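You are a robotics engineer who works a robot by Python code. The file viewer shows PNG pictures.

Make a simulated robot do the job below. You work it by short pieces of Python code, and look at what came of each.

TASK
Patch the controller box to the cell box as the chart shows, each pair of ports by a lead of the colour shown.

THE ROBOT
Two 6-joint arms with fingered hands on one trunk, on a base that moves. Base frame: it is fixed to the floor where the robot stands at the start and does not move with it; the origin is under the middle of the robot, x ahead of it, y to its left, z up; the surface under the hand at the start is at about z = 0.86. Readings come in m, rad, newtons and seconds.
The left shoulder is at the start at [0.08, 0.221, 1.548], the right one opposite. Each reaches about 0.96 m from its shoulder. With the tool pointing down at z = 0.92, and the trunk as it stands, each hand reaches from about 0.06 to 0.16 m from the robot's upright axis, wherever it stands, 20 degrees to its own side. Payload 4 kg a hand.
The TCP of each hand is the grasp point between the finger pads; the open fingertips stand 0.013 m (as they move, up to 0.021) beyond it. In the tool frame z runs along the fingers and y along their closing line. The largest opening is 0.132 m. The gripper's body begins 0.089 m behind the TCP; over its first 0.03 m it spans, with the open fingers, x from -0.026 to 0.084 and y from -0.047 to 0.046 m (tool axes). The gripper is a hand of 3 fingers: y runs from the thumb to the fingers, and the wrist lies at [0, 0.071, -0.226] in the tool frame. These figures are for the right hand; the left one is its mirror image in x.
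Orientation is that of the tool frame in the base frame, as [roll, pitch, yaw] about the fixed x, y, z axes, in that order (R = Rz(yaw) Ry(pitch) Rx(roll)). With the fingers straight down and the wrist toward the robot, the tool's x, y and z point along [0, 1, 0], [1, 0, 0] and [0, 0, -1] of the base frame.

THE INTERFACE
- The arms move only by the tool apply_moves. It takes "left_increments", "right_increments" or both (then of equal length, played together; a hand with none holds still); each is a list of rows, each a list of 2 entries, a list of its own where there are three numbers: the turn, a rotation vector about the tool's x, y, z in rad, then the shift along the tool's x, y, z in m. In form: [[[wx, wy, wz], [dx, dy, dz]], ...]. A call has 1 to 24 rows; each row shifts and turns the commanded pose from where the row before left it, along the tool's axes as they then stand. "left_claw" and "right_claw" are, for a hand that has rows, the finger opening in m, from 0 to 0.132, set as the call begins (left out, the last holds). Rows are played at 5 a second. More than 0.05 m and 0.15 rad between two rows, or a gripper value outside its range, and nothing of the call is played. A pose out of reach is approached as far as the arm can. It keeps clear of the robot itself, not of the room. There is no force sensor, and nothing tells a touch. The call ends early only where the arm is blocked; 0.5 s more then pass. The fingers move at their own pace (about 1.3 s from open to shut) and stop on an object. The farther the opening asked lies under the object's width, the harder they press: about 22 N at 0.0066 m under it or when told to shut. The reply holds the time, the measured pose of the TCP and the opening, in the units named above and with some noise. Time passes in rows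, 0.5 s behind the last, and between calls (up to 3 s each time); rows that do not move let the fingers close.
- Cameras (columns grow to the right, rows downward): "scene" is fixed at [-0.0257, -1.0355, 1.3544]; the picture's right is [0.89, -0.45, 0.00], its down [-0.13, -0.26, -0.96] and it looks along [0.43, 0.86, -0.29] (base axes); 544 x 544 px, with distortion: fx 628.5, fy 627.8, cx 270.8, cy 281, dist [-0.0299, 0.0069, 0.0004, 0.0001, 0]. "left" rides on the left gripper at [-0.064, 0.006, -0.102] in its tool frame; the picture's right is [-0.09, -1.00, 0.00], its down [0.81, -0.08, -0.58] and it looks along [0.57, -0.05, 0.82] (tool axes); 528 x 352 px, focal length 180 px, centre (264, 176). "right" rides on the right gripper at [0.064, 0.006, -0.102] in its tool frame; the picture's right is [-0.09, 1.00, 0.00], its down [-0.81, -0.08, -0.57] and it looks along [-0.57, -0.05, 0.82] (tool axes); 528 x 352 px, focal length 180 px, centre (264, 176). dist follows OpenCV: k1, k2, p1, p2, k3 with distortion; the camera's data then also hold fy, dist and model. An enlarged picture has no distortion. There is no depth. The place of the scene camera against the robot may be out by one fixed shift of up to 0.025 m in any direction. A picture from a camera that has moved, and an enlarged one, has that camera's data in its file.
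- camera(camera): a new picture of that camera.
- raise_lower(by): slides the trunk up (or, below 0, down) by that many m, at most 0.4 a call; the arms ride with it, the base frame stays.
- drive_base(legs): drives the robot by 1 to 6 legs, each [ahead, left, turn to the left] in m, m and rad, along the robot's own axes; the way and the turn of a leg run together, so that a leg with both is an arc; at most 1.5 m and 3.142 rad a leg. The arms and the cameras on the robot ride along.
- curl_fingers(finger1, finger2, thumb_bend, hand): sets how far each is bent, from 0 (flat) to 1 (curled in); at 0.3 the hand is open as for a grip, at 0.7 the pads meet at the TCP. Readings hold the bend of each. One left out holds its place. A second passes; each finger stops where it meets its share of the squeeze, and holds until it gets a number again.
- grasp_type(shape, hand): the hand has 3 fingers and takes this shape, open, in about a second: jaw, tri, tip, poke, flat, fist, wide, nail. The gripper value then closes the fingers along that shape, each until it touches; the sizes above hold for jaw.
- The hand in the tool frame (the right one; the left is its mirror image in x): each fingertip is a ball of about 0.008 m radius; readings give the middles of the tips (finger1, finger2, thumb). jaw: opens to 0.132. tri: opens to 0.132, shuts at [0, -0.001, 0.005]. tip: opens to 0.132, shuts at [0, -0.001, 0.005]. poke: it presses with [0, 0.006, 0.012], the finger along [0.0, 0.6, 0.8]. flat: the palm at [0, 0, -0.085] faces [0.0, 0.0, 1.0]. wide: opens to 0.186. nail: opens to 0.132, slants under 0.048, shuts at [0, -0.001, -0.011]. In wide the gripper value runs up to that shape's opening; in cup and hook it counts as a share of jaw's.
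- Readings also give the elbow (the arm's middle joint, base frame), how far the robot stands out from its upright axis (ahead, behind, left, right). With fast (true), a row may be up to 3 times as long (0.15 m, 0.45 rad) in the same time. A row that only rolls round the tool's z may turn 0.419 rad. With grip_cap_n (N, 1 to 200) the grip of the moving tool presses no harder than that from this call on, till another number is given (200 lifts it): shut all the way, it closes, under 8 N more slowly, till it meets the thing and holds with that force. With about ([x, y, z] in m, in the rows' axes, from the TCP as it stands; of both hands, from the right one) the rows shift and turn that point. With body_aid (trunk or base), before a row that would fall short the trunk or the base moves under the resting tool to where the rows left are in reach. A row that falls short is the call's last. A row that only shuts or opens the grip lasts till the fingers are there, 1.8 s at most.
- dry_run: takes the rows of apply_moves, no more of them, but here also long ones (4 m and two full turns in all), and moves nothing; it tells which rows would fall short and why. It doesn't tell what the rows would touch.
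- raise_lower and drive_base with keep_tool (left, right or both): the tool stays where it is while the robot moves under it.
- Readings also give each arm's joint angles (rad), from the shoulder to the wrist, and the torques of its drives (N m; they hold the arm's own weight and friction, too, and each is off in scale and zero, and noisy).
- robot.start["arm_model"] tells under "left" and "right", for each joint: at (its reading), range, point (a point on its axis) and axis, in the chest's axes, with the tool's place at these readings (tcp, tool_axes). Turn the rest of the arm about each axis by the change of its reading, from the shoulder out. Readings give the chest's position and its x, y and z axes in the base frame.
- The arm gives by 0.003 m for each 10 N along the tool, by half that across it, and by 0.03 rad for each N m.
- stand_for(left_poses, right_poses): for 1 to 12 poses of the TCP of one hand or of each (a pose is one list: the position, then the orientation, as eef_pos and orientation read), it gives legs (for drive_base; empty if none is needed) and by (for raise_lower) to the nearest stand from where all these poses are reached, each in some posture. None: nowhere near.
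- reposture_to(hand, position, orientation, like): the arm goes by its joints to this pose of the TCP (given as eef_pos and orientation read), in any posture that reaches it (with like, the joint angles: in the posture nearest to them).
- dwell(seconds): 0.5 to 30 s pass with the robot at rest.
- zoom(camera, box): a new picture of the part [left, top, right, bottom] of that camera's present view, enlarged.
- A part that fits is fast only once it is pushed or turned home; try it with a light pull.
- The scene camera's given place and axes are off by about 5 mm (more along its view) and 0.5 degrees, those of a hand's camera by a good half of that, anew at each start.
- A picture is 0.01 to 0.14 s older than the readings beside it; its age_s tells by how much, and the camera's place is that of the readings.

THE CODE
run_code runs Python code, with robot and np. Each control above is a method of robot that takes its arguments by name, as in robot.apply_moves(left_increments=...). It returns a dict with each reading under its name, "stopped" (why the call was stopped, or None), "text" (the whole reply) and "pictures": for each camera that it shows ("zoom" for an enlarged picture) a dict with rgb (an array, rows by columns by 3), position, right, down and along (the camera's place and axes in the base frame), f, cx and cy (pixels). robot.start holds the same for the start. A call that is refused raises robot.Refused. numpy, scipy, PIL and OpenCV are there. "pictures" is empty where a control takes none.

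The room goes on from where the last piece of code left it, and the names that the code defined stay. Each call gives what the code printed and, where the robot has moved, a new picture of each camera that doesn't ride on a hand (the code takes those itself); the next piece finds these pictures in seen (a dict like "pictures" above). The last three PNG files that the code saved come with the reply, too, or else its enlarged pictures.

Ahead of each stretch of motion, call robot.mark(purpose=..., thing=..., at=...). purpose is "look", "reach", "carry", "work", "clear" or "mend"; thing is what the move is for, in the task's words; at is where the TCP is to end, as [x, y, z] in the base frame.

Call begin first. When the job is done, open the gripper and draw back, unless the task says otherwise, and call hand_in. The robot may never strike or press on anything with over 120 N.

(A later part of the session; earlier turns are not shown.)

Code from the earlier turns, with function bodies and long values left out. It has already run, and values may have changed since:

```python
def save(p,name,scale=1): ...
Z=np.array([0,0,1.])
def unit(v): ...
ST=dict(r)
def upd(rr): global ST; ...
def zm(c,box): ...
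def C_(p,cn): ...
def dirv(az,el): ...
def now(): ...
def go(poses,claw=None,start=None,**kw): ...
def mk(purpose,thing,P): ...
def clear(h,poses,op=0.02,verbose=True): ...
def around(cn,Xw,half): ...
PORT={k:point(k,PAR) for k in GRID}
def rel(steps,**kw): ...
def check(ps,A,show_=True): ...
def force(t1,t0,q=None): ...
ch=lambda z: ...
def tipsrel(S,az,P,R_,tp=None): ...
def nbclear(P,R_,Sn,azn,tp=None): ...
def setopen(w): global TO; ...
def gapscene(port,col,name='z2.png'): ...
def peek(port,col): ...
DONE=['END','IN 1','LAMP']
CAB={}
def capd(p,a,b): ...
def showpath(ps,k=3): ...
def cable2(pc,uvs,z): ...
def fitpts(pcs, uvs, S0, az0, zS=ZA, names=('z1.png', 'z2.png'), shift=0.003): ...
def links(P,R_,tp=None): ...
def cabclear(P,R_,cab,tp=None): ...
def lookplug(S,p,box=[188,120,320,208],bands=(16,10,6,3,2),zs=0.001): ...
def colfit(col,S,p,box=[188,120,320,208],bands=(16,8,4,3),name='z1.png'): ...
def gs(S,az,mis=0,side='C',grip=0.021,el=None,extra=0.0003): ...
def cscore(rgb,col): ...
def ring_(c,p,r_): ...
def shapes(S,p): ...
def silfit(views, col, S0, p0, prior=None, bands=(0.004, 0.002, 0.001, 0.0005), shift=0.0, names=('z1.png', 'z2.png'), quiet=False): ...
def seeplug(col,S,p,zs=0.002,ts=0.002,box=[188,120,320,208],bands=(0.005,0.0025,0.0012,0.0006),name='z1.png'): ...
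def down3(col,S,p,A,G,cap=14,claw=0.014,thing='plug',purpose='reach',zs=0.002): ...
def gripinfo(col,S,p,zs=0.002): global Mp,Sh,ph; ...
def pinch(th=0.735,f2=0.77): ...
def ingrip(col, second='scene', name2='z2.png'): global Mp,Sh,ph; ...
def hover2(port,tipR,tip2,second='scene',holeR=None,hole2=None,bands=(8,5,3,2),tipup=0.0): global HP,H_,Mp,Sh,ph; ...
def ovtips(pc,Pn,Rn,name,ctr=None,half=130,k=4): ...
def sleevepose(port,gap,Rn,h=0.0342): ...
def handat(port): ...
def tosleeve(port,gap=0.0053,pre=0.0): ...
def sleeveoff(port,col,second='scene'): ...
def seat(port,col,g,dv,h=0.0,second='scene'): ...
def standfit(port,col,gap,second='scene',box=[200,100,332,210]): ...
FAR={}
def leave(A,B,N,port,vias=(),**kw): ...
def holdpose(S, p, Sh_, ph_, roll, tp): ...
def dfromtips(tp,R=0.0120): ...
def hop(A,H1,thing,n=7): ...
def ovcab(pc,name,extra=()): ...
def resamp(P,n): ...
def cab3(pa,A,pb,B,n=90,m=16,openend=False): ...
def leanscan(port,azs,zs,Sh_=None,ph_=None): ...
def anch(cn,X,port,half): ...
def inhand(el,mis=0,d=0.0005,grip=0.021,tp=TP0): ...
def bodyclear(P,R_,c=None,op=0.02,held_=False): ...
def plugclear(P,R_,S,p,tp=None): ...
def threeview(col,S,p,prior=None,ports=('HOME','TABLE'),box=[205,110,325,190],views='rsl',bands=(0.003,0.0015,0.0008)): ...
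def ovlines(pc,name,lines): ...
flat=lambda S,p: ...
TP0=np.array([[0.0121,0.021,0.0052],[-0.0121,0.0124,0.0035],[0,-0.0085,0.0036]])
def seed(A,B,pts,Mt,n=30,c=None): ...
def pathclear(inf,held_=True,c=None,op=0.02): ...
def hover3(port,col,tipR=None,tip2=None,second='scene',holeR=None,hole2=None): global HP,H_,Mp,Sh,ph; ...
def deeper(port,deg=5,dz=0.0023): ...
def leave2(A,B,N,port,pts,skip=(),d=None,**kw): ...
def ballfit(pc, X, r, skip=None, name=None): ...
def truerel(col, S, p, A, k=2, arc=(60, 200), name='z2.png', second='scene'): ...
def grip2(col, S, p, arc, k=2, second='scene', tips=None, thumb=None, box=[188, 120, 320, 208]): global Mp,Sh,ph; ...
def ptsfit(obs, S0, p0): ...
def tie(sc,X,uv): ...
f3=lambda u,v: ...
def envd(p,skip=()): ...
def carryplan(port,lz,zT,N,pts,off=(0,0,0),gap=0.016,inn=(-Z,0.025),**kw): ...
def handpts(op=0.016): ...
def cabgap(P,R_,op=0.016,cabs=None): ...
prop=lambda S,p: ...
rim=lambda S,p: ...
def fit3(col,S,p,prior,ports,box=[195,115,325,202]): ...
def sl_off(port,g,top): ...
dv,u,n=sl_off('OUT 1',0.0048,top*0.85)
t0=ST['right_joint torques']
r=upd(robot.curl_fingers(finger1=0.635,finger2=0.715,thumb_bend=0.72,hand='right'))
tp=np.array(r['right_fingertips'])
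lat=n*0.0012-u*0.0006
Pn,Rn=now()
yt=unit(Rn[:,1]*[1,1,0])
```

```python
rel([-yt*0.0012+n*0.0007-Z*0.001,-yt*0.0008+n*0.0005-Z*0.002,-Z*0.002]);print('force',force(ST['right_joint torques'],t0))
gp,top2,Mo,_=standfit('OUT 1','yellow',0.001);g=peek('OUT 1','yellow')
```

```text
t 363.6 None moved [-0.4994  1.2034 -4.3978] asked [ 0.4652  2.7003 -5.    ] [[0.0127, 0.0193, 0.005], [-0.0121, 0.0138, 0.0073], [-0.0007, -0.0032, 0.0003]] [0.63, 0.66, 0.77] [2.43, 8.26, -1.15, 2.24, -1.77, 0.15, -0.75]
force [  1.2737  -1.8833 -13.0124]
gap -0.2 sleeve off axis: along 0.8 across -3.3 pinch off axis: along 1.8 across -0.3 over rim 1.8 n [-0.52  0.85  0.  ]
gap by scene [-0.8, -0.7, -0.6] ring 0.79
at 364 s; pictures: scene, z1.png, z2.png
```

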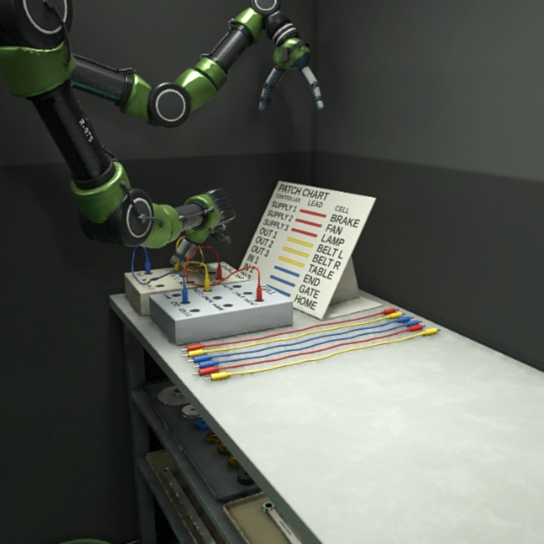

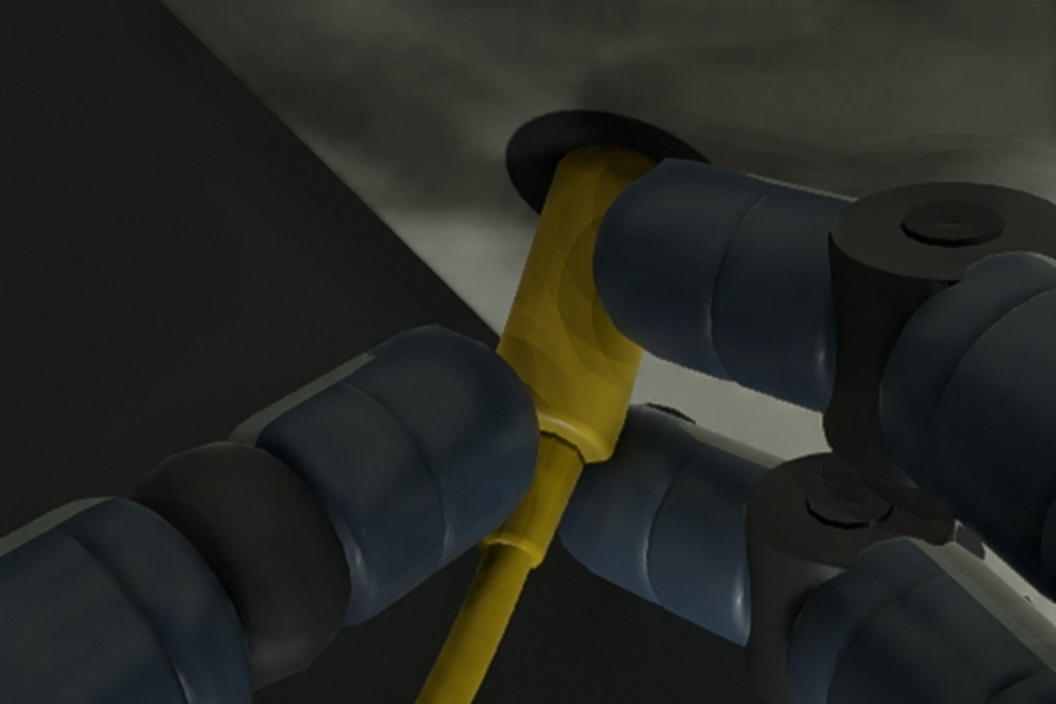

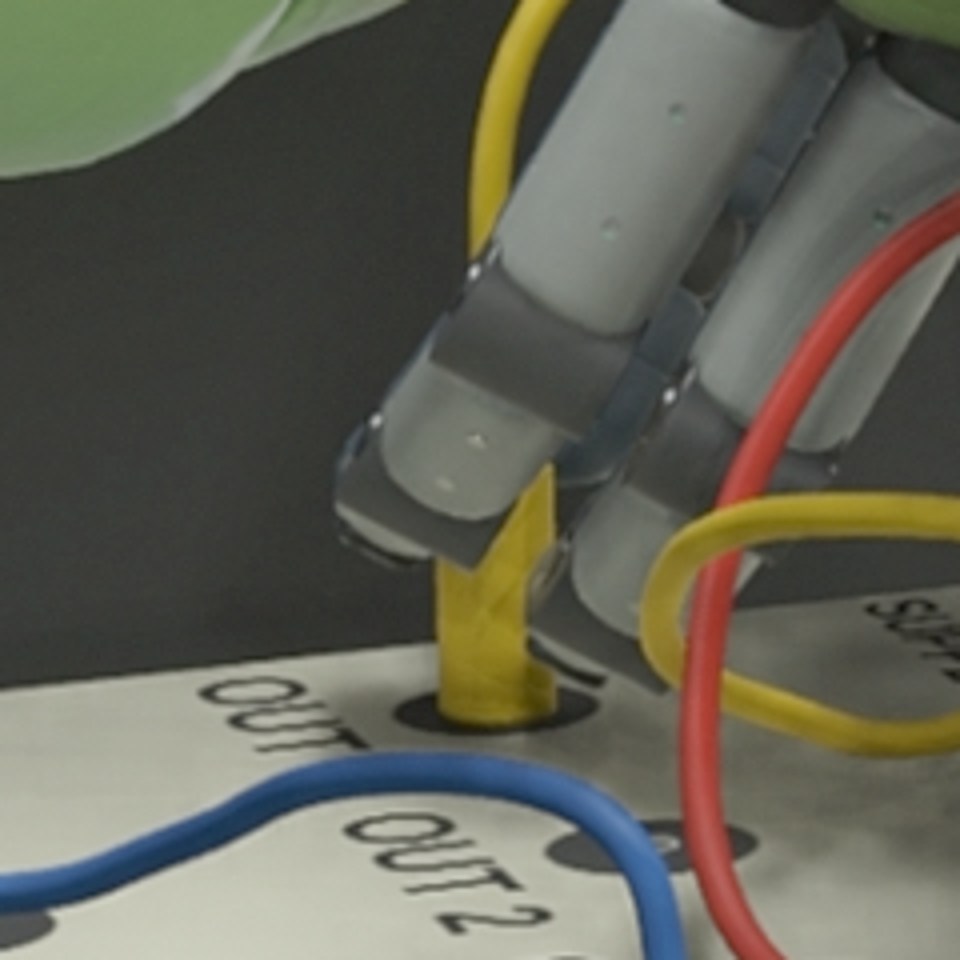

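```python
rel([n*0.001+Z*0.003,Z*0.0035,Z*0.003]);print('force',force(ST['right_joint torques'],t0))
gp,top2,Mo,_=standfit('OUT 1','yellow',0.001);g=peek('OUT 1','yellow')
```

```text
t 364.7 None moved [-2.5755  0.2322  3.9124] asked [-0.5214  0.8533  9.5   ] [[0.0127, 0.0193, 0.005], [-0.0122, 0.0154, 0.0083], [-0.001, -0.0004, -0.0005]] [0.63, 0.65, 0.77] [1.15, 14.86, -1.38, 8.18, 0.68, -0.25, 0.32]
force [-2.6922 -4.1835  1.8813]
gap -0.2 sleeve off axis: along 2.7 across -2.3 pinch off axis: along 4.9 across -0.3 over rim 3.7 n [-0.52  0.85  0.  ]
gap by scene [-1.0, -0.7, -0.9] ring 0.79
at 365 s; pictures: scene, z1.png, z2.png
```

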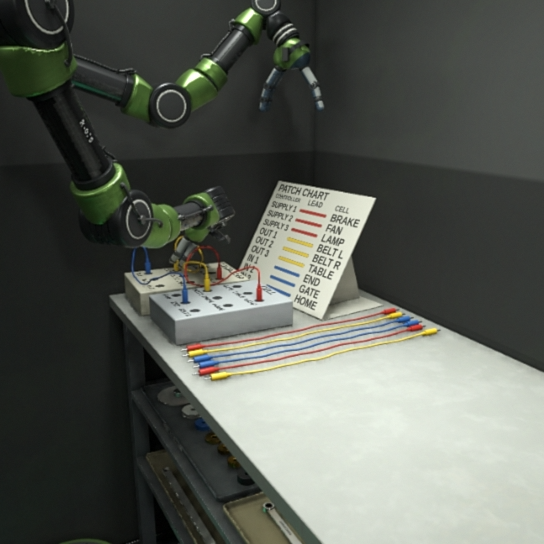

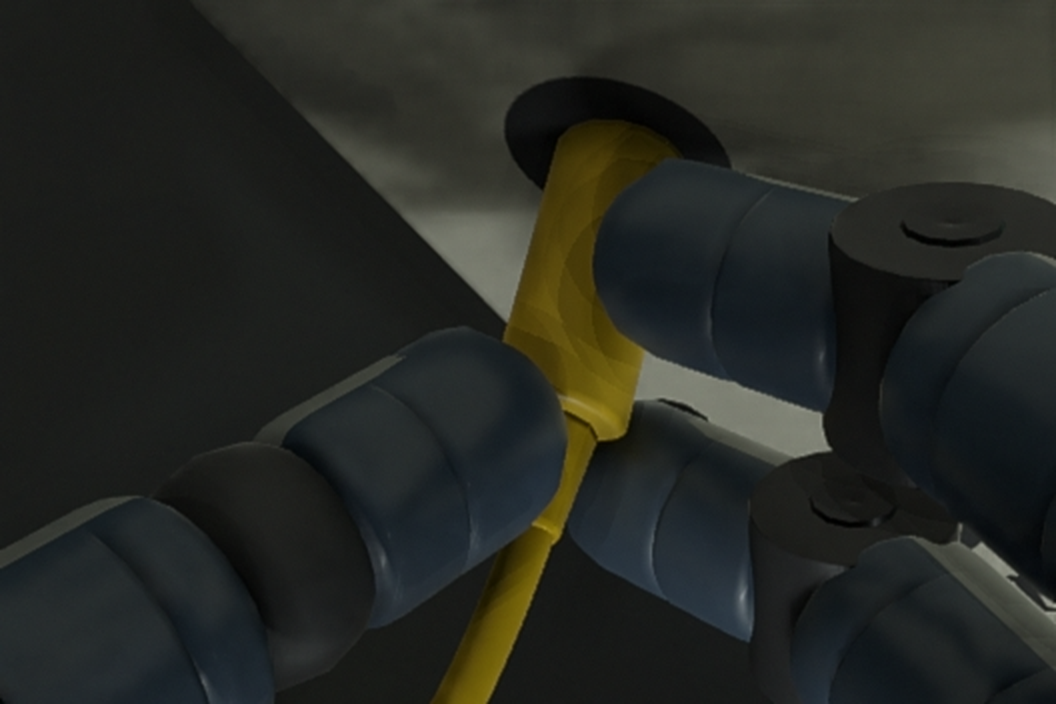

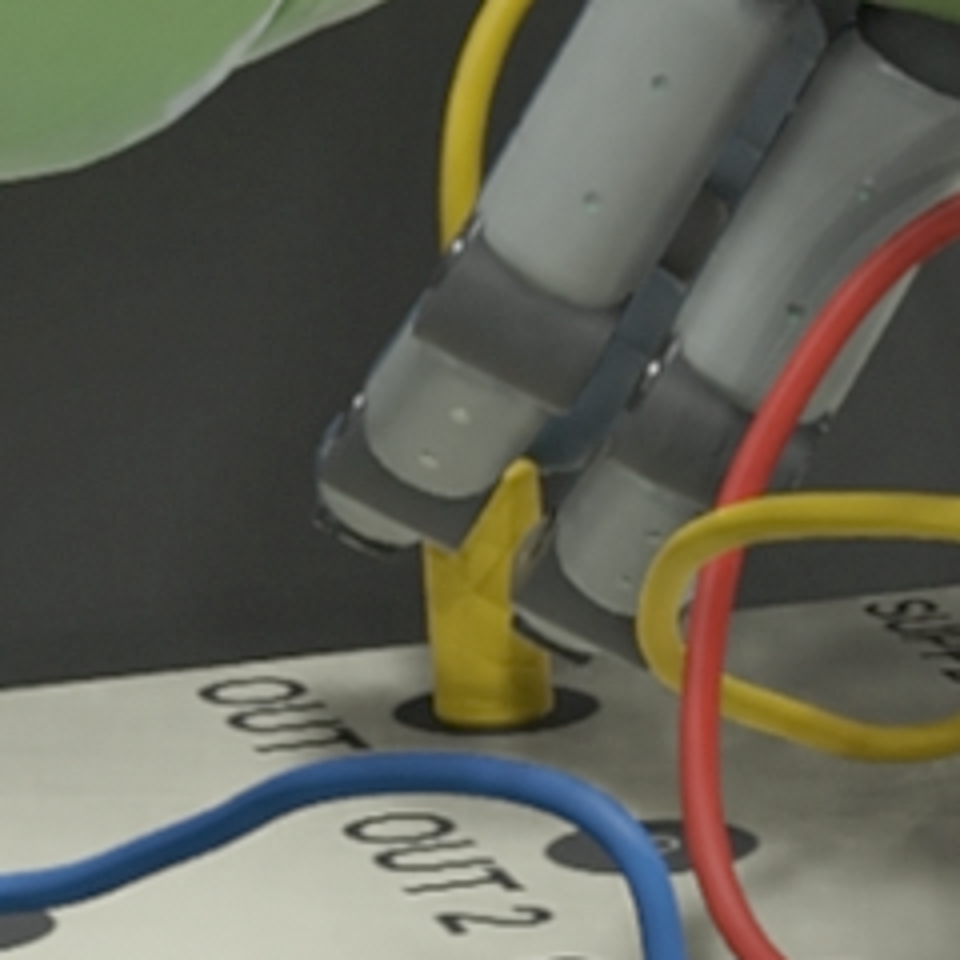

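```python
DONE.append('OUT 1')
import linecache
ks=[k for k in linecache.cache if not k.startswith('/usr') and 'site-packages' not in k];print(len(ks),ks[:3],ks[-3:])
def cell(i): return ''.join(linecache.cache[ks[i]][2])
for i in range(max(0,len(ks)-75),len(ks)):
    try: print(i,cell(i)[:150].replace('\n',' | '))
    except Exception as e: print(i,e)
```

```text
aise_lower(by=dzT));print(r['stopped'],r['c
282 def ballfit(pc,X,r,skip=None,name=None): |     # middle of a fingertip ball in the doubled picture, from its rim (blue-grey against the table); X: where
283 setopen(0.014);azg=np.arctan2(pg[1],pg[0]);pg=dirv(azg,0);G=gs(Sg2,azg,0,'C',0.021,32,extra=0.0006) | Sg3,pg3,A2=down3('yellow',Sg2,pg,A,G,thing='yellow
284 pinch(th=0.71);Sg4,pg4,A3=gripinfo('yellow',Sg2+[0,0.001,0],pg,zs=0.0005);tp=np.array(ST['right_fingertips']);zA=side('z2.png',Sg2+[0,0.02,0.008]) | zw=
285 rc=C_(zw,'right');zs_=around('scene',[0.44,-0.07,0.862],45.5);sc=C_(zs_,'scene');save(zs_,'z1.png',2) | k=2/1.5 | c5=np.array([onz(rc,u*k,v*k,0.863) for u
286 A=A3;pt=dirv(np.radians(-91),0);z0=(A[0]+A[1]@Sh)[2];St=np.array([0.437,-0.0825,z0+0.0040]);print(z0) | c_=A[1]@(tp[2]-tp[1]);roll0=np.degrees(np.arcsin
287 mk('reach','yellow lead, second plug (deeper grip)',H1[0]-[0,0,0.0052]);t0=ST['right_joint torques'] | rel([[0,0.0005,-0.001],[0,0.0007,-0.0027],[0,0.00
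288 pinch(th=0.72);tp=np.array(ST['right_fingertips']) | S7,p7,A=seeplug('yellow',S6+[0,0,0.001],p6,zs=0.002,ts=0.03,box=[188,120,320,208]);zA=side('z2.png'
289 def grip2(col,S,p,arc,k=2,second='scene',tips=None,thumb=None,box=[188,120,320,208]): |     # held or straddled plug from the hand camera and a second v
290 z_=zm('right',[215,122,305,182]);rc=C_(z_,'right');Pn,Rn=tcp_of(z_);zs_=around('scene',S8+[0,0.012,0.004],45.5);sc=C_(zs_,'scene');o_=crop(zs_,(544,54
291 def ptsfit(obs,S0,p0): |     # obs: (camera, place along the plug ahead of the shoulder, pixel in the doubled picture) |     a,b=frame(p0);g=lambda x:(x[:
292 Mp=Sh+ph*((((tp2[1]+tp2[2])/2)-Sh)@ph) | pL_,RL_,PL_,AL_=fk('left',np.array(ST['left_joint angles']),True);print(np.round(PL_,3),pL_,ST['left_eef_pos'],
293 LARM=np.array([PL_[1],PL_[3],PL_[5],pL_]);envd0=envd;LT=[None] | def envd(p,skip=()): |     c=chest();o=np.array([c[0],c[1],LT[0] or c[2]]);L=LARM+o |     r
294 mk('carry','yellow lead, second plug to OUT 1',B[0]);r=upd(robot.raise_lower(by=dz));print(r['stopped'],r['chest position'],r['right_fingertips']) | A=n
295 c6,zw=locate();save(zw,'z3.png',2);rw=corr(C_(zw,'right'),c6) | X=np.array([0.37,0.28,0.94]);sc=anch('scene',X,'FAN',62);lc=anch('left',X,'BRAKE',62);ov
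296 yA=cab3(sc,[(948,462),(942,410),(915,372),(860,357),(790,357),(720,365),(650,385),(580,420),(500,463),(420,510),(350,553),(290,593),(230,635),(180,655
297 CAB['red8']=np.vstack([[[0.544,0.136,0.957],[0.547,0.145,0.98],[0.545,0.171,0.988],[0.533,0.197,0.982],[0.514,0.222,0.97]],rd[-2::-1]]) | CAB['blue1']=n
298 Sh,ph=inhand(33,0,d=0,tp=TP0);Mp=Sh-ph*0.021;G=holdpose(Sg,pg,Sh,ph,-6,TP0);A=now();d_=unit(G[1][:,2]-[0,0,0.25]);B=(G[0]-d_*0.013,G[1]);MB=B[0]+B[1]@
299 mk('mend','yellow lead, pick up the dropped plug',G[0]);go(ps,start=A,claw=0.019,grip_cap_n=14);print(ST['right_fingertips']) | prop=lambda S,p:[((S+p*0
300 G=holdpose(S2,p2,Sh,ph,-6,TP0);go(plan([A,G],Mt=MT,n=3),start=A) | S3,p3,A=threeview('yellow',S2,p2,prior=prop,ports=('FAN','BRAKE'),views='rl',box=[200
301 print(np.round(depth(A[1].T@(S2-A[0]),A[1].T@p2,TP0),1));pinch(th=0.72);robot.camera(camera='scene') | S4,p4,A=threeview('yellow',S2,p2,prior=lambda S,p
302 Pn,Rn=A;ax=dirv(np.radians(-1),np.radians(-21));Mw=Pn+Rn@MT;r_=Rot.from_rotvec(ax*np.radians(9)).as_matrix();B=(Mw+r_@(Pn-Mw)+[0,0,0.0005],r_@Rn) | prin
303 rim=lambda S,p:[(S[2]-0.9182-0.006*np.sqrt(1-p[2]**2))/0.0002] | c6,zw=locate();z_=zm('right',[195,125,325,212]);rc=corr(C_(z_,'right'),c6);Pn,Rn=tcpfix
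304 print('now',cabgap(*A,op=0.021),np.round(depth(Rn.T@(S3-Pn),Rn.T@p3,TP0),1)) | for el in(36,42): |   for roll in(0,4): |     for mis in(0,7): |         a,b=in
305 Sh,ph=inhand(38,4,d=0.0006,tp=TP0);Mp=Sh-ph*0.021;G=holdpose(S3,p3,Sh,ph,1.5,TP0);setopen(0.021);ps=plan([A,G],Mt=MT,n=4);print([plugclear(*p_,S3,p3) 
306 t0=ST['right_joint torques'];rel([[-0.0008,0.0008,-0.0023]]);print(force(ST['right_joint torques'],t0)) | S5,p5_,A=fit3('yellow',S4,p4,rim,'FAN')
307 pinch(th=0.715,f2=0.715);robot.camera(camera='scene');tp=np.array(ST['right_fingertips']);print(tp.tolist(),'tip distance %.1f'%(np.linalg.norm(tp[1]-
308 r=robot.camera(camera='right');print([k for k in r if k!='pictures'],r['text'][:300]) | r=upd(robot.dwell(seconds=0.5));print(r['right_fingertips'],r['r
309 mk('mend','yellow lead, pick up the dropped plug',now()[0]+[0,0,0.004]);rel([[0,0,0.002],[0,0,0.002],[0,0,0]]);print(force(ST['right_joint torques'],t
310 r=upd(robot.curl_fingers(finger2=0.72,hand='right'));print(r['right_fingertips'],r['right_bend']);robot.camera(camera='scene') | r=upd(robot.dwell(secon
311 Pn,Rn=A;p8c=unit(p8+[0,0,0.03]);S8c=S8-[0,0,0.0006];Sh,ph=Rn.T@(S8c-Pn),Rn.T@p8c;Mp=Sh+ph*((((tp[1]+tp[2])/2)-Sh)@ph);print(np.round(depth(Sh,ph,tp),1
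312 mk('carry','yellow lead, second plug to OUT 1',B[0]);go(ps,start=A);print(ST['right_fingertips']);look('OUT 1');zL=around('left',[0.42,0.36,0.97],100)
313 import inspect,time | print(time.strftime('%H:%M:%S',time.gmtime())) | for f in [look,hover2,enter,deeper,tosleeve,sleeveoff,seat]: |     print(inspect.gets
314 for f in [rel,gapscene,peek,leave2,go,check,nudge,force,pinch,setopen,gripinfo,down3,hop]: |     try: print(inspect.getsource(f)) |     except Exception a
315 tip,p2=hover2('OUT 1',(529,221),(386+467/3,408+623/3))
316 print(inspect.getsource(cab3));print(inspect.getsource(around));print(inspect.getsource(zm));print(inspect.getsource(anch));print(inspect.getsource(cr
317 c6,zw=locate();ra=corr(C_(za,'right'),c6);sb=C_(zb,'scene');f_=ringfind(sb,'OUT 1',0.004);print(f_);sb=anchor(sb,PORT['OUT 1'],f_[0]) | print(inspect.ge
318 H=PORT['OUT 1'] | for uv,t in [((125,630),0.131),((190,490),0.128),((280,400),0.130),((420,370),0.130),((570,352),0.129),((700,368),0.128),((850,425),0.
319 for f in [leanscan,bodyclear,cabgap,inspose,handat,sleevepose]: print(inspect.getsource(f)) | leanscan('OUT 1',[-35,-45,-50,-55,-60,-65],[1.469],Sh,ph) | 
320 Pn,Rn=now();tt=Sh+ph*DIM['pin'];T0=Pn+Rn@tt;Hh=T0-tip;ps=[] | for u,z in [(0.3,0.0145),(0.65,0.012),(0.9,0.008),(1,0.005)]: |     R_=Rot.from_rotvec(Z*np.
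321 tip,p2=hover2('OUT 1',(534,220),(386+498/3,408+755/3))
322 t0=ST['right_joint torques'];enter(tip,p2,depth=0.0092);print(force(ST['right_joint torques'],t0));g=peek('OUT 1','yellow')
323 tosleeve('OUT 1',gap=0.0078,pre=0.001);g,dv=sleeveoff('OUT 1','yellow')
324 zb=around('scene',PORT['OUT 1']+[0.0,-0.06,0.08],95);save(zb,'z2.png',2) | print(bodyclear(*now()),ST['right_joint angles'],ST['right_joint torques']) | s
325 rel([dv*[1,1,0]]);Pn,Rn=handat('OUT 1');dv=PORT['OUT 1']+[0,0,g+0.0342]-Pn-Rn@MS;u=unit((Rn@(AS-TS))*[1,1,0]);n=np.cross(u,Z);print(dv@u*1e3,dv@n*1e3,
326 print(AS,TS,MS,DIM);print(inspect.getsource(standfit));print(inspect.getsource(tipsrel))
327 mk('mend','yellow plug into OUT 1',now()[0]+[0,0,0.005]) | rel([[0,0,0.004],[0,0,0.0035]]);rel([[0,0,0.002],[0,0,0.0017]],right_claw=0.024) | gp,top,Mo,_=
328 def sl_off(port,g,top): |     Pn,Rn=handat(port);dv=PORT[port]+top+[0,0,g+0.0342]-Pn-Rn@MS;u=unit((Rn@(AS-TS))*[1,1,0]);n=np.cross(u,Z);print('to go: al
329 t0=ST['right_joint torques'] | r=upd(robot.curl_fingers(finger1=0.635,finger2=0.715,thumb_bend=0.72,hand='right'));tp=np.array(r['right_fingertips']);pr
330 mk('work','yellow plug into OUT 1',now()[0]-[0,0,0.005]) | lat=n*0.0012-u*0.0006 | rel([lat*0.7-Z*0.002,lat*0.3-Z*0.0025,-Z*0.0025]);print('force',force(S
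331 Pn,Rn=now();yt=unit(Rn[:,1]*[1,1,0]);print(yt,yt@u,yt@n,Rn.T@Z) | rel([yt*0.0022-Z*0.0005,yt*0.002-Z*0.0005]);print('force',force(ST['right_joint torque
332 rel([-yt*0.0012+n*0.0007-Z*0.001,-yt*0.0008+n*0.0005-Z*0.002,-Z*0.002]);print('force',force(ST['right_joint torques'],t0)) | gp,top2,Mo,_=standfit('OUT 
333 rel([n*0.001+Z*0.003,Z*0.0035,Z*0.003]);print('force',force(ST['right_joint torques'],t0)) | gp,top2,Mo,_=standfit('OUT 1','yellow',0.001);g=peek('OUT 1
at 365 s; pictures: none, as the robot has not moved
```

```python
zs_=around('scene',np.array([0.83,-0.02,0.865]),45.5);sc=C_(zs_,'scene');save(zs_,'z1.png',2)
COL={0:'red',1:'yellow',2:'blue',3:'blue',4:'red',5:'yellow'}
for i in(5,4): 
    S_,p_=silfit([(sc,[])],COL[i],*FAR[i],prior=lambda S,p:[(S[2]-0.865)/0.0002,p[2]/0.01,p[1]/0.1],bands=(0.003,0.002,0.001),names=('z2.png',));print(i,S_,p_)
setopen(0.014);S5,p5=FAR[5];S4=FAR[4][0]
for el in(32,38,44,50):
    for mis in(0,8,15,22):
        G=gs(S5,0,mis,'C',0.021,el);print(el,mis,nbclear(*G,S4,0.0),'own',plugclear(*G,S5,p5),'table',clear('right',[G],verbose=False)['table'],tipsrel(S5,0,*G).tolist())
```

```text
S [ 0.8553 -0.0795  0.865 ] az 1.2 tilt -0.5 misfit [0.148] shift [] bleed [0.8]
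5 [ 0.8553 -0.0795  0.865 ] [ 0.9997  0.0208 -0.0082]
S [ 0.844  -0.0458  0.865 ] az 2.9 tilt -0.7 misfit [0.205] shift [] bleed [1.2]
4 [ 0.844  -0.0458  0.865 ] [ 0.9986  0.0505 -0.0125]
32 0 [34.4, -7.8] own [2.5, 2.7] table (-0.001, 0, 1) [[8.6, -7.7, 21.1], [20.1, -16.0, 2.0], [21.9, 17.5, 3.9]]
32 8 [34.1, -6.7] own [2.2, 2.4] table (-0.001, 0, 1) [[7.6, -5.9, 21.1], [17.8, -15.8, 2.0], [24.3, 17.2, 3.9]]
32 15 [33.5, -4.5] own [1.6, 1.9] table (-0.001, 0, 1) [[6.8, -4.2, 21.1], [15.8, -15.2, 2.0], [26.2, 16.7, 3.9]]
32 22 [32.8, -1.9] own [0.9, 1.2] table (-0.001, 0, 1) [[6.4, -2.4, 21.1], [13.9, -14.5, 2.0], [28.1, 15.9, 3.9]]
38 0 [34.4, -6.0] own [2.4, 2.7] table (-0.001, 0, 1) [[6.7, -7.8, 19.5], [20.0, -16.0, 1.6], [22.0, 17.4, 4.1]]
38 8 [34.1, -5.0] own [2.1, 2.4] table (-0.001, 0, 1) [[5.6, -5.8, 19.5], [17.7, -15.7, 1.6], [24.3, 17.1, 4.1]]
38 15 [33.5, -3.3] own [1.6, 1.9] table (-0.001, 0, 1) [[5.0, -3.9, 19.5], [15.7, -15.2, 1.6], [26.3, 16.6, 4.1]]
38 22 [32.8, -1.1] own [0.8, 1.2] table (-0.001, 0, 1) [[4.5, -1.8, 19.5], [13.8, -14.4, 1.6], [28.2, 15.8, 4.1]]
44 0 [34.3, -4.5] own [2.4, 2.8] table (-0.001, 0, 1) [[4.9, -7.7, 18.2], [20.0, -16.0, 1.7], [22.0, 17.4, 4.5]]
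44 8 [34.0, -3.5] own [2.1, 2.5] table (-0.001, 0, 1) [[4.0, -5.3, 18.2], [17.7, -15.7, 1.7], [24.4, 17.1, 4.5]]
44 15 [33.5, -2.2] own [1.6, 2.0] table (-0.001, 0, 1) [[3.3, -3.2, 18.2], [15.7, -15.2, 1.7], [26.3, 16.6, 4.5]]
44 22 [32.7, -0.4] own [0.8, 1.3] table (-0.001, 0, 1) [[3.0, -1.0, 18.2], [13.8, -14.4, 1.7], [28.2, 15.8, 4.5]]
50 0 [34.3, -3.3] own [2.4, 2.9] table (-0.001, 0, 1) [[3.4, -7.5, 16.6], [20.0, -16.0, 1.8], [22.1, 17.4, 4.8]]
50 8 [34.0, -2.4] own [2.1, 2.6] table (-0.001, 0, 1) [[2.4, -4.9, 16.6], [17.6, -15.7, 1.8], [24.4, 17.1, 4.8]]
50 15 [33.5, -1.2] own [1.6, 2.0] table (-0.001, 0, 1) [[1.9, -2.6, 16.6], [15.7, -15.2, 1.8], [26.3, 16.5, 4.8]]
50 22 [32.7, 0.3] own [0.8, 1.3] table (-0.001, 0, 1) [[1.6, -0.2, 16.6], [13.7, -14.4, 1.8], [28.2, 15.8, 4.8]]
at 365 s; pictures: z1.png, z2.png
```

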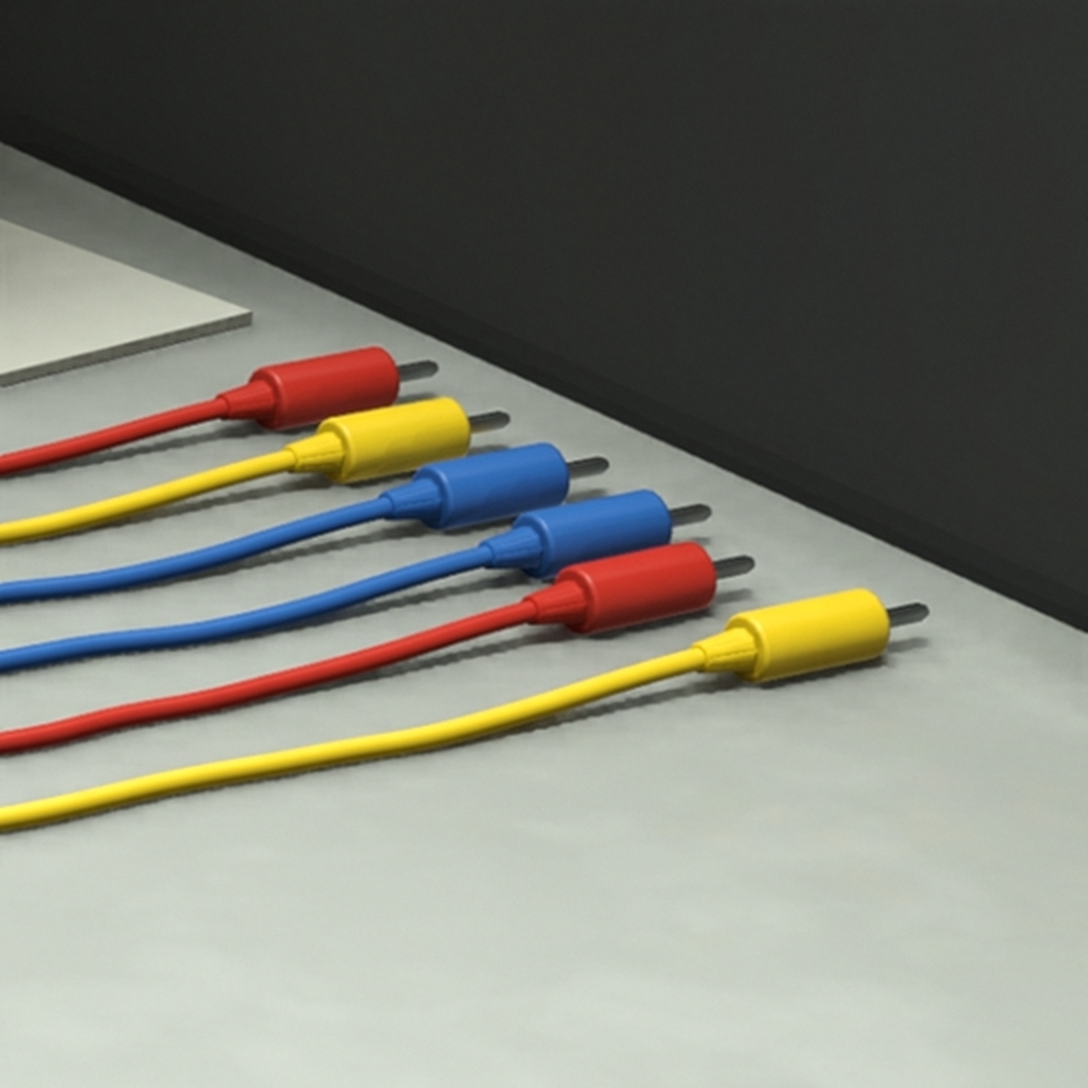

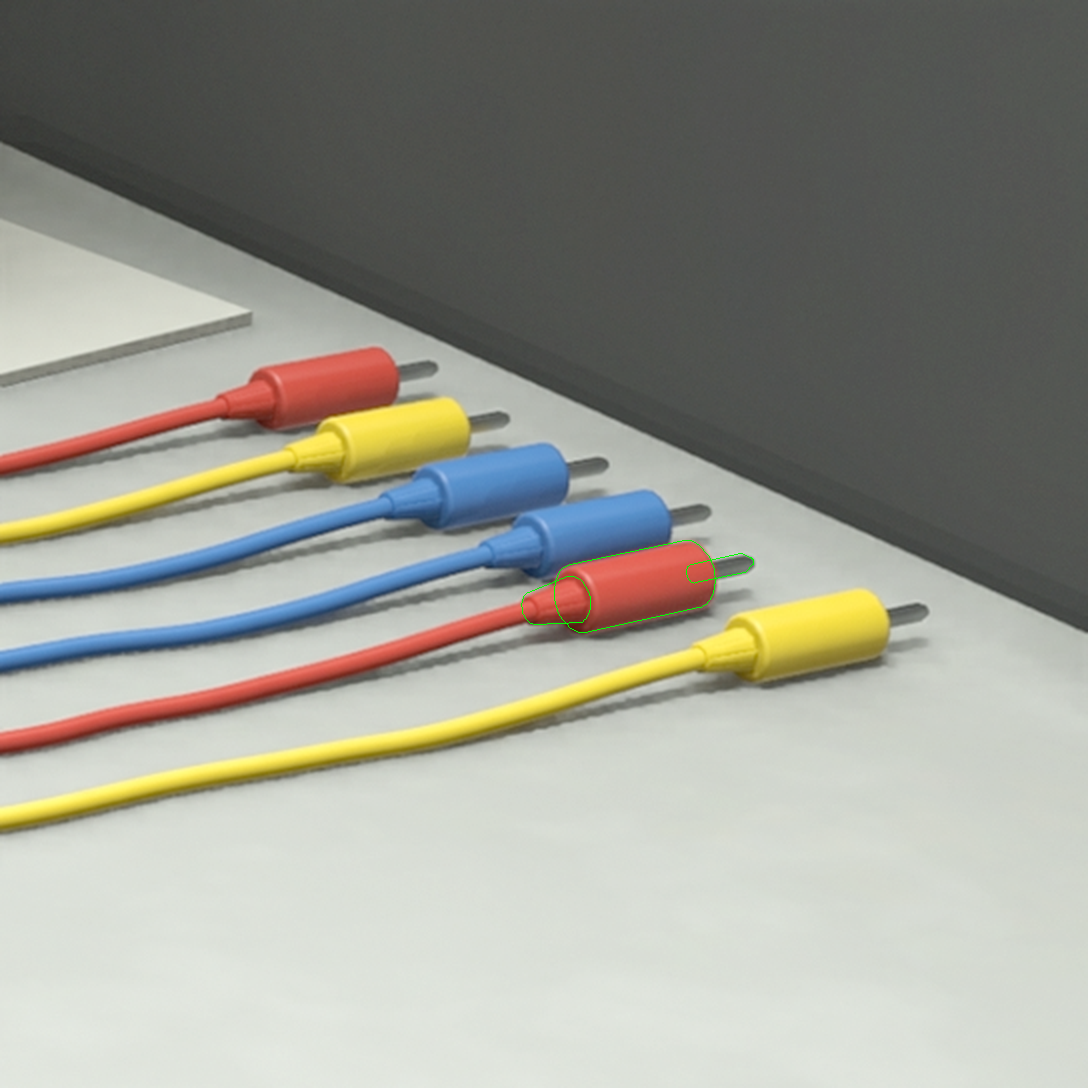

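```python
FAR[5]=(np.array([0.8553,-0.0795,0.865]),dirv(0.01,0));FAR[4]=(np.array([0.844,-0.0462,0.865]),dirv(0.02,0))
S5,p5=FAR[5];S4=FAR[4][0]
for el in(40,46,52):
    for mis in(8,14,20):
        for grip in(0.021,):
            G=gs(S5,0,mis,'T',grip,el);print(el,mis,[nbclear(G[0]+[0,-s,0],G[1],S4,0.02)[1] for s in(0,0.003,0.006,0.009)],'own',plugclear(*G,S5,p5),[(z,bodyclear(*G,c=ch(z))[1]) for z in(1.30,1.36,1.42)],bodyclear(*G,c=ch(1.36))[0])
a,b=inhand(38,0,d=0.0);St=S4-dirv(0,0)*0.018+dirv(0.1,0)*0.02+[0,0,0.012]
for el in(36,42,46):
  a,b=inhand(el,0,d=0.0)
  for roll in(4,8,12):
    H=holdpose(St,dirv(0.1,0),a,b,roll,TP0);print(el,roll,'next',nbclear(*H,FAR[3][0],0.0,tp=TP0),'under',nbclear(*H,S4,0.0,tp=TP0))
```

```text
40 8 [-3.1, -1.2, 0.9, 3.3] own [3.9, 0.8] [(1.3, 0.56), (1.36, 0.54), (1.42, 'u')] [0.22, 0.81, 0.0, 0.57, 0.93, -1.3, 0.31]
40 14 [-1.7, 0.6, 3.0, 5.4] own [3.0, 0.8] [(1.3, 0.51), (1.36, 'u'), (1.42, 'u')] o
40 20 [-0.2, 2.3, 4.9, 7.6] own [1.8, 0.8] [(1.3, 0.47), (1.36, 'u'), (1.42, 'u')] o
46 8 [-1.7, 0.1, 2.1, 4.3] own [3.8, 0.9] [(1.3, 0.51), (1.36, 0.33), (1.42, 'u')] [0.21, 0.94, 0.0, 0.36, 0.89, -1.31, 0.33]
46 14 [-0.7, 1.5, 3.8, 6.2] own [2.9, 0.9] [(1.3, 0.47), (1.36, 'u'), (1.42, 'u')] o
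46 20 [0.5, 3.0, 5.5, 8.1] own [1.7, 0.9] [(1.3, 'u'), (1.36, 'u'), (1.42, 'u')] o
52 8 [-0.3, 1.5, 3.4, 5.5] own [3.8, 1.0] [(1.3, 0.49), (1.36, 'u'), (1.42, 'u')] o
52 14 [0.5, 2.6, 4.8, 7.1] own [3.0, 1.0] [(1.3, 0.22), (1.36, 'u'), (1.42, 'u')] o
52 20 [1.3, 3.6, 6.1, 8.7] own [1.7, 1.1] [(1.3, 'u'), (1.36, 'u'), (1.42, 'u')] o
36 4 next [26.7, 4.8] under [2.5, 2.8]
36 8 next [26.4, 5.8] under [1.9, 3.4]
36 12 next [26.1, 6.5] under [1.3, 3.9]
42 4 next [26.7, 5.1] under [2.5, 2.8]
42 8 next [26.4, 5.8] under [1.9, 3.4]
42 12 next [26.1, 6.5] under [1.3, 3.9]
46 4 next [26.7, 5.1] under [2.5, 2.8]
46 8 next [26.4, 5.8] under [1.9, 3.3]
46 12 next [26.1, 6.4] under [1.3, 3.9]
at 365 s; pictures: none, as the robot has not moved
```

```python
H=PORT['OUT 1'];CAB.pop('yA',None)
lc=anch('left',np.array([0.48,0.38,0.96]),'SUPPLY 2',70);save(lc,'z1.png',2)
sc=anch('scene',np.array([0.47,0.36,0.97]),'IN 3',62);save(sc,'z2.png',2)
G=gs(S5,0.01,12,'T',0.021,38)
for z in(1.30,1.32,1.34,1.36): print(z,bodyclear(*G,c=ch(z)))
a,b=inhand(36);leanscan('BELT R',range(-5,-81,-15),(1.36,1.40,1.44,1.48,1.52,1.55),a,b)
```

```text
left ring 1.0
scene ring 1.0
1.3 ([0.24, 0.78, 0.0, 0.79, 0.92, -1.47, 0.38], 0.53, {'table': 0})
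1.32 ([0.24, 0.8, 0.0, 0.71, 0.93, -1.43, 0.32], 0.58, {'table': 0})
1.34 ([0.24, 0.82, 0.0, 0.6, 0.94, -1.38, 0.25], 0.57, {'table': 0})
1.36 ([0.24, 0.88, 0.0, 0.43, 0.96, -1.32, 0.16], 0.4, {'table': 0})
-5 -
-20 [(1.48, np.float64(0.09)), (1.52, np.float64(0.14)), (1.55, np.float64(0.18))] q7 1.97 plugs 14 chart 187 {}
-35 [(1.36, np.float64(0.14)), (1.4, np.float64(0.18)), (1.44, np.float64(0.22)), (1.48, np.float64(0.26)), (1.52, np.float64(0.31)), (1.55, np.float64(0.35))] q7 2.19 plugs 22 chart 196 {}
-50 [(1.36, np.float64(0.31)), (1.4, np.float64(0.36)), (1.44, np.float64(0.41)), (1.48, np.float64(0.46)), (1.52, np.float64(0.51)), (1.55, np.float64(0.54))] q7 2.29 plugs 30 chart 214 {}
-65 [(1.36, np.float64(0.22)), (1.4, np.float64(0.33)), (1.44, np.float64(0.44)), (1.48, np.float64(0.54)), (1.52, np.float64(0.65)), (1.55, np.float64(0.73))] q7 2.39 plugs 35 chart 239 {}
-80 [(1.36, np.float64(0.08)), (1.4, np.float64(0.19)), (1.44, np.float64(0.29)), (1.48, np.float64(0.4)), (1.52, np.float64(0.52)), (1.55, np.float64(0.61))] q7 2.53 plugs 40 chart 259 {}
at 365 s; pictures: z1.png, z2.png
```

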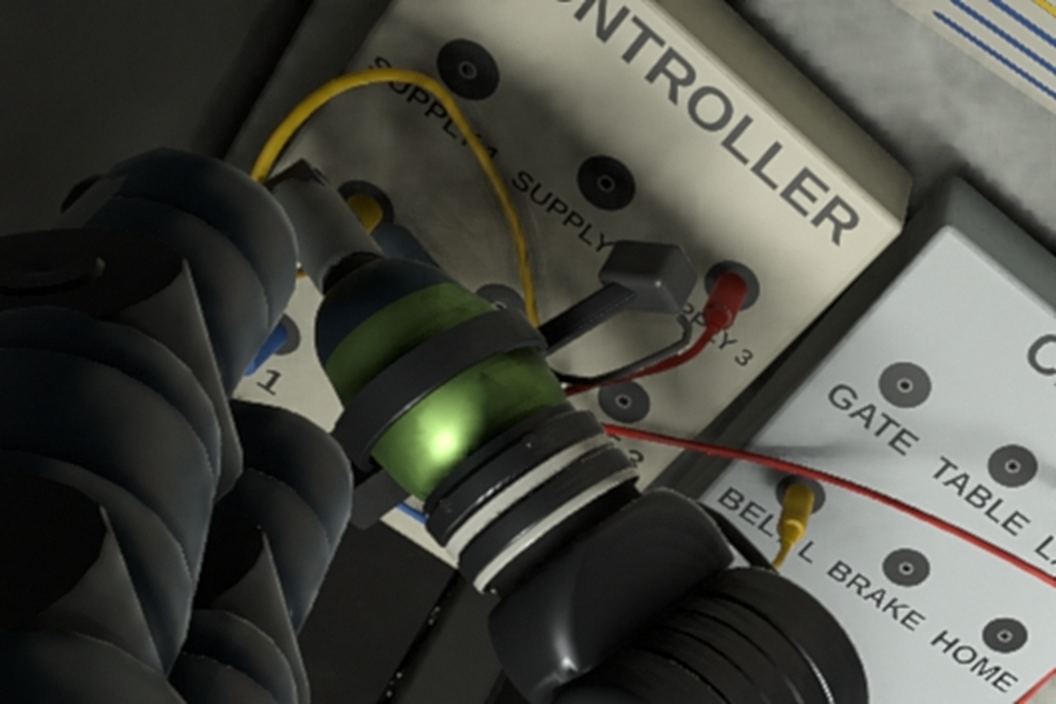

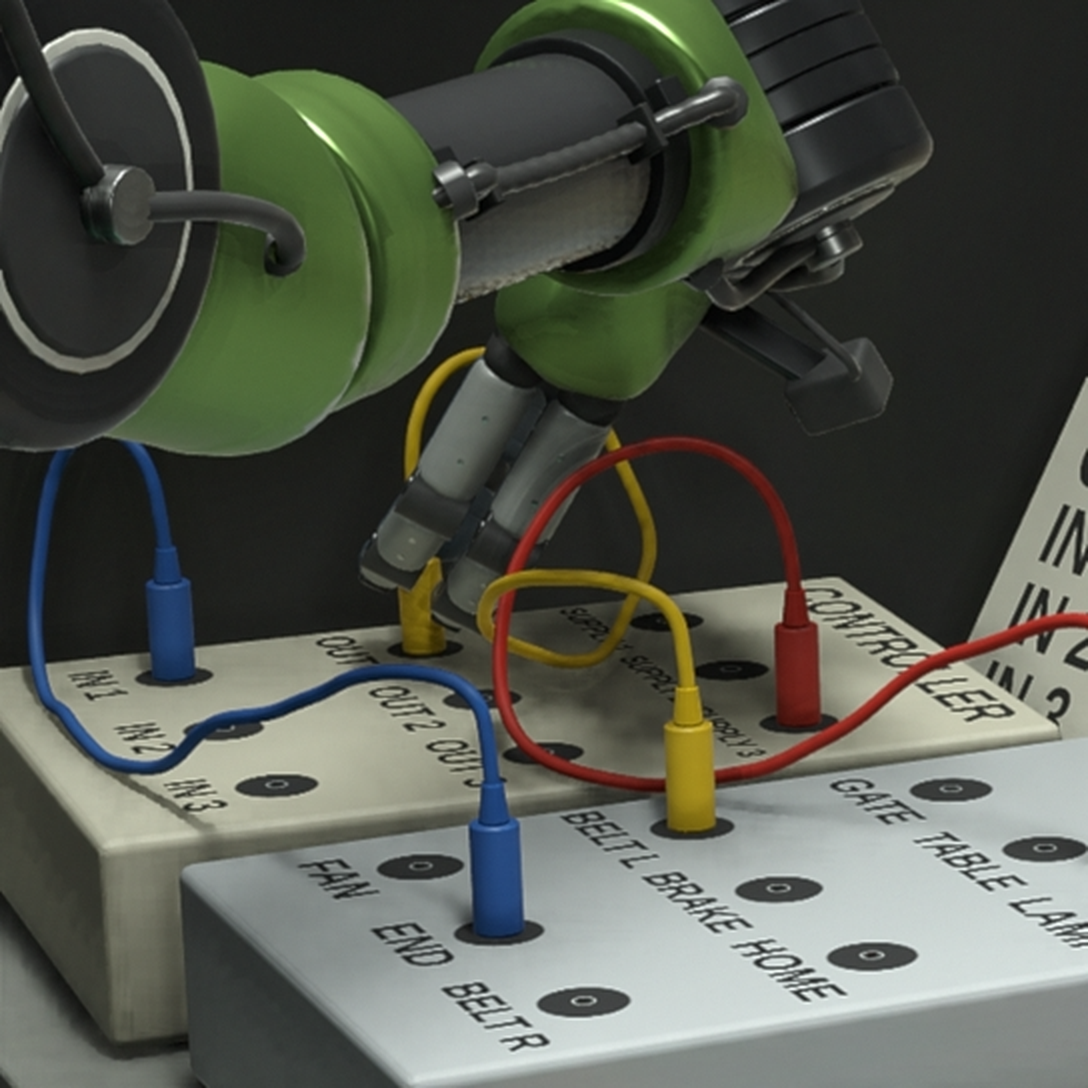

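```python
zT=1.33;dzT=zT-ST['chest position'][2];A=now();G=gs(S5,0.01,12,'T',0.021,38);B=(G[0]+[0,0.0015,0.02-dzT],G[1]);print(dzT,bodyclear(*B))
ps,inf=leave2(A,B,22,'OUT 1',[([0.52,0.33,1.10],0.15),([0.62,0.08,1.10],0.6)],inn=(-Z,0.01),margin=0.025);print(np.round(inf['Q'][::4],2));print(check(ps,A))
```

```text
-0.139 ([0.24, 0.78, 0.0, 0.78, 0.92, -1.46, 0.36], 0.55, {})
{'cost': 0.76, 'pen': {'len': 0.21, 'rot': 0.09, 'q': 0.07, 'acc': 0.24, 'qacc': 0.11}, 'clear': {'left': 0.033, 'ctrl': 0.024, 'chart': 0.025, 'cables': 0.003}, 'wmax': 0.138, 'vmax': 0.045}
[[0.463, 0.46, 0.957], [0.472, 0.449, 0.982], [0.5, 0.422, 1.013], [0.549, 0.372, 1.039], [0.602, 0.305, 1.053], [0.655, 0.231, 1.06], [0.704, 0.155, 1.063], [0.75, 0.078, 1.061], [0.79, 0.007, 1.054], [0.819, -0.05, 1.047], [0.833, -0.078, 1.031]]
ctrl [10, 14, 25, 42, 59, 76, 92, 99, 99, 99, 99, 99, 99, 99, 99, 99, 99, 99, 99, 99, 99, 99, 99]
chart [99, 99, 99, 99, 99, 99, 99, 99, 99, 99, 99, 84, 64, 45, 26, 24, 33, 61, 88, 99, 99, 99, 99]
plugs [0, 1, 1, 2, 18, 43, 48, 43, 59, 90, 99, 99, 99, 99, 99, 99, 99, 99, 99, 99, 99, 99, 99]
cables [-3, -4, 3, 21, 25, 26, 26, 40, 67, 99, 99, 99, 99, 99, 99, 99, 99, 99, 99, 99, 99, 99, 99]
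[[-0.66  0.42  0.    1.15  1.06 -0.86  2.5 ]
 [-0.64  0.56  0.    1.15  0.96 -1.22  2.29]
 [-0.45  0.64  0.    1.21  0.93 -1.53  1.96]
 [-0.19  0.68  0.    1.19  0.94 -1.7   1.52]
 [ 0.06  0.73  0.    1.05  0.93 -1.67  1.  ]
 [ 0.22  0.77  0.    0.85  0.92 -1.51  0.51]]
right 23 rows; far: [] min margin 0.29 max step 0.14 end q [ 0.24  0.78  0.    0.78  0.92 -1.46  0.36]
right clear {'table': (0.07, 0, 0), 'back': (0.044, 22, 0), 'left': (0.034, 1, 2), 'cell': (0.102, 0, 8), 'ctrl': (0.01, 0, 0), 'chart': (0.024, 15, 0)}
every row is in reach
True
at 365 s; pictures: scene, 1581_zoom.png
```

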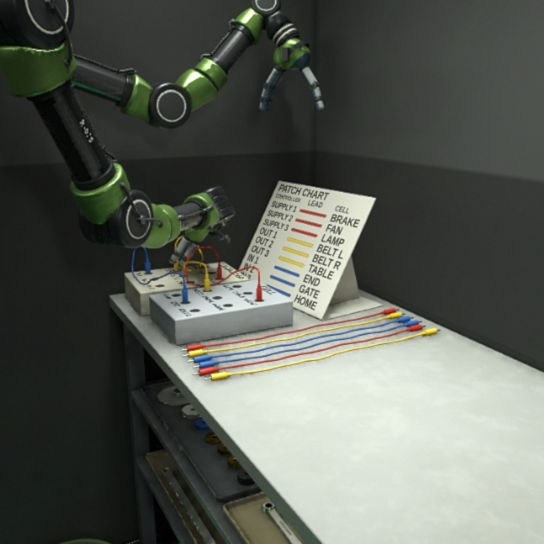

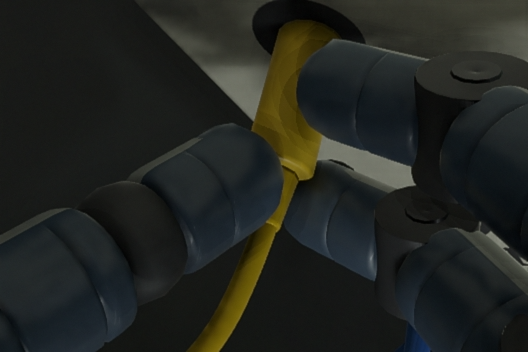

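```python
mk('clear','yellow plug in OUT 1',ps[4][0]);mk('reach','second yellow lead, far plug',G[0]);go(ps,start=A,claw=0.022)
r=upd(robot.raise_lower(by=dzT));print(r['stopped'],r['chest position'],r['right_fingertips'])
Sg,pg,A=seeplug('yellow',S5,p5,zs=0.0001);print(tipsrel(Sg,np.arctan2(pg[1],pg[0]),*A).tolist());print(gapscene('OUT 1','yellow','z3.png'))
zl=around('left',np.array([0.47,0.30,0.95]),110);save(zl,'z2.png',2)
```

```text
t 370.5 err [-2.1234 -4.0276  2.3963] mm [-0.0012  0.0014 -0.0021] w 0.0229 cz 1.4697
None [0.0054, 0.1674, 1.3315] [[0.0127, 0.0193, 0.005], [-0.0111, 0.0186, 0.0045], [0.0, -0.0198, 0.0034]]
S [ 0.856  -0.0792  0.8652] az 0.1 tilt 0.0 misfit [0.194] shift [] bleed [1.]
[[7.0, -5.5, 41.5], [18.3, -16.4, 23.6], [27.3, 15.9, 26.2]]
gap by scene [-0.1, -0.0, 0.1] ring 0.79
0.0
at 373 s; pictures: scene, z1.png, z3.png, z2.png
```

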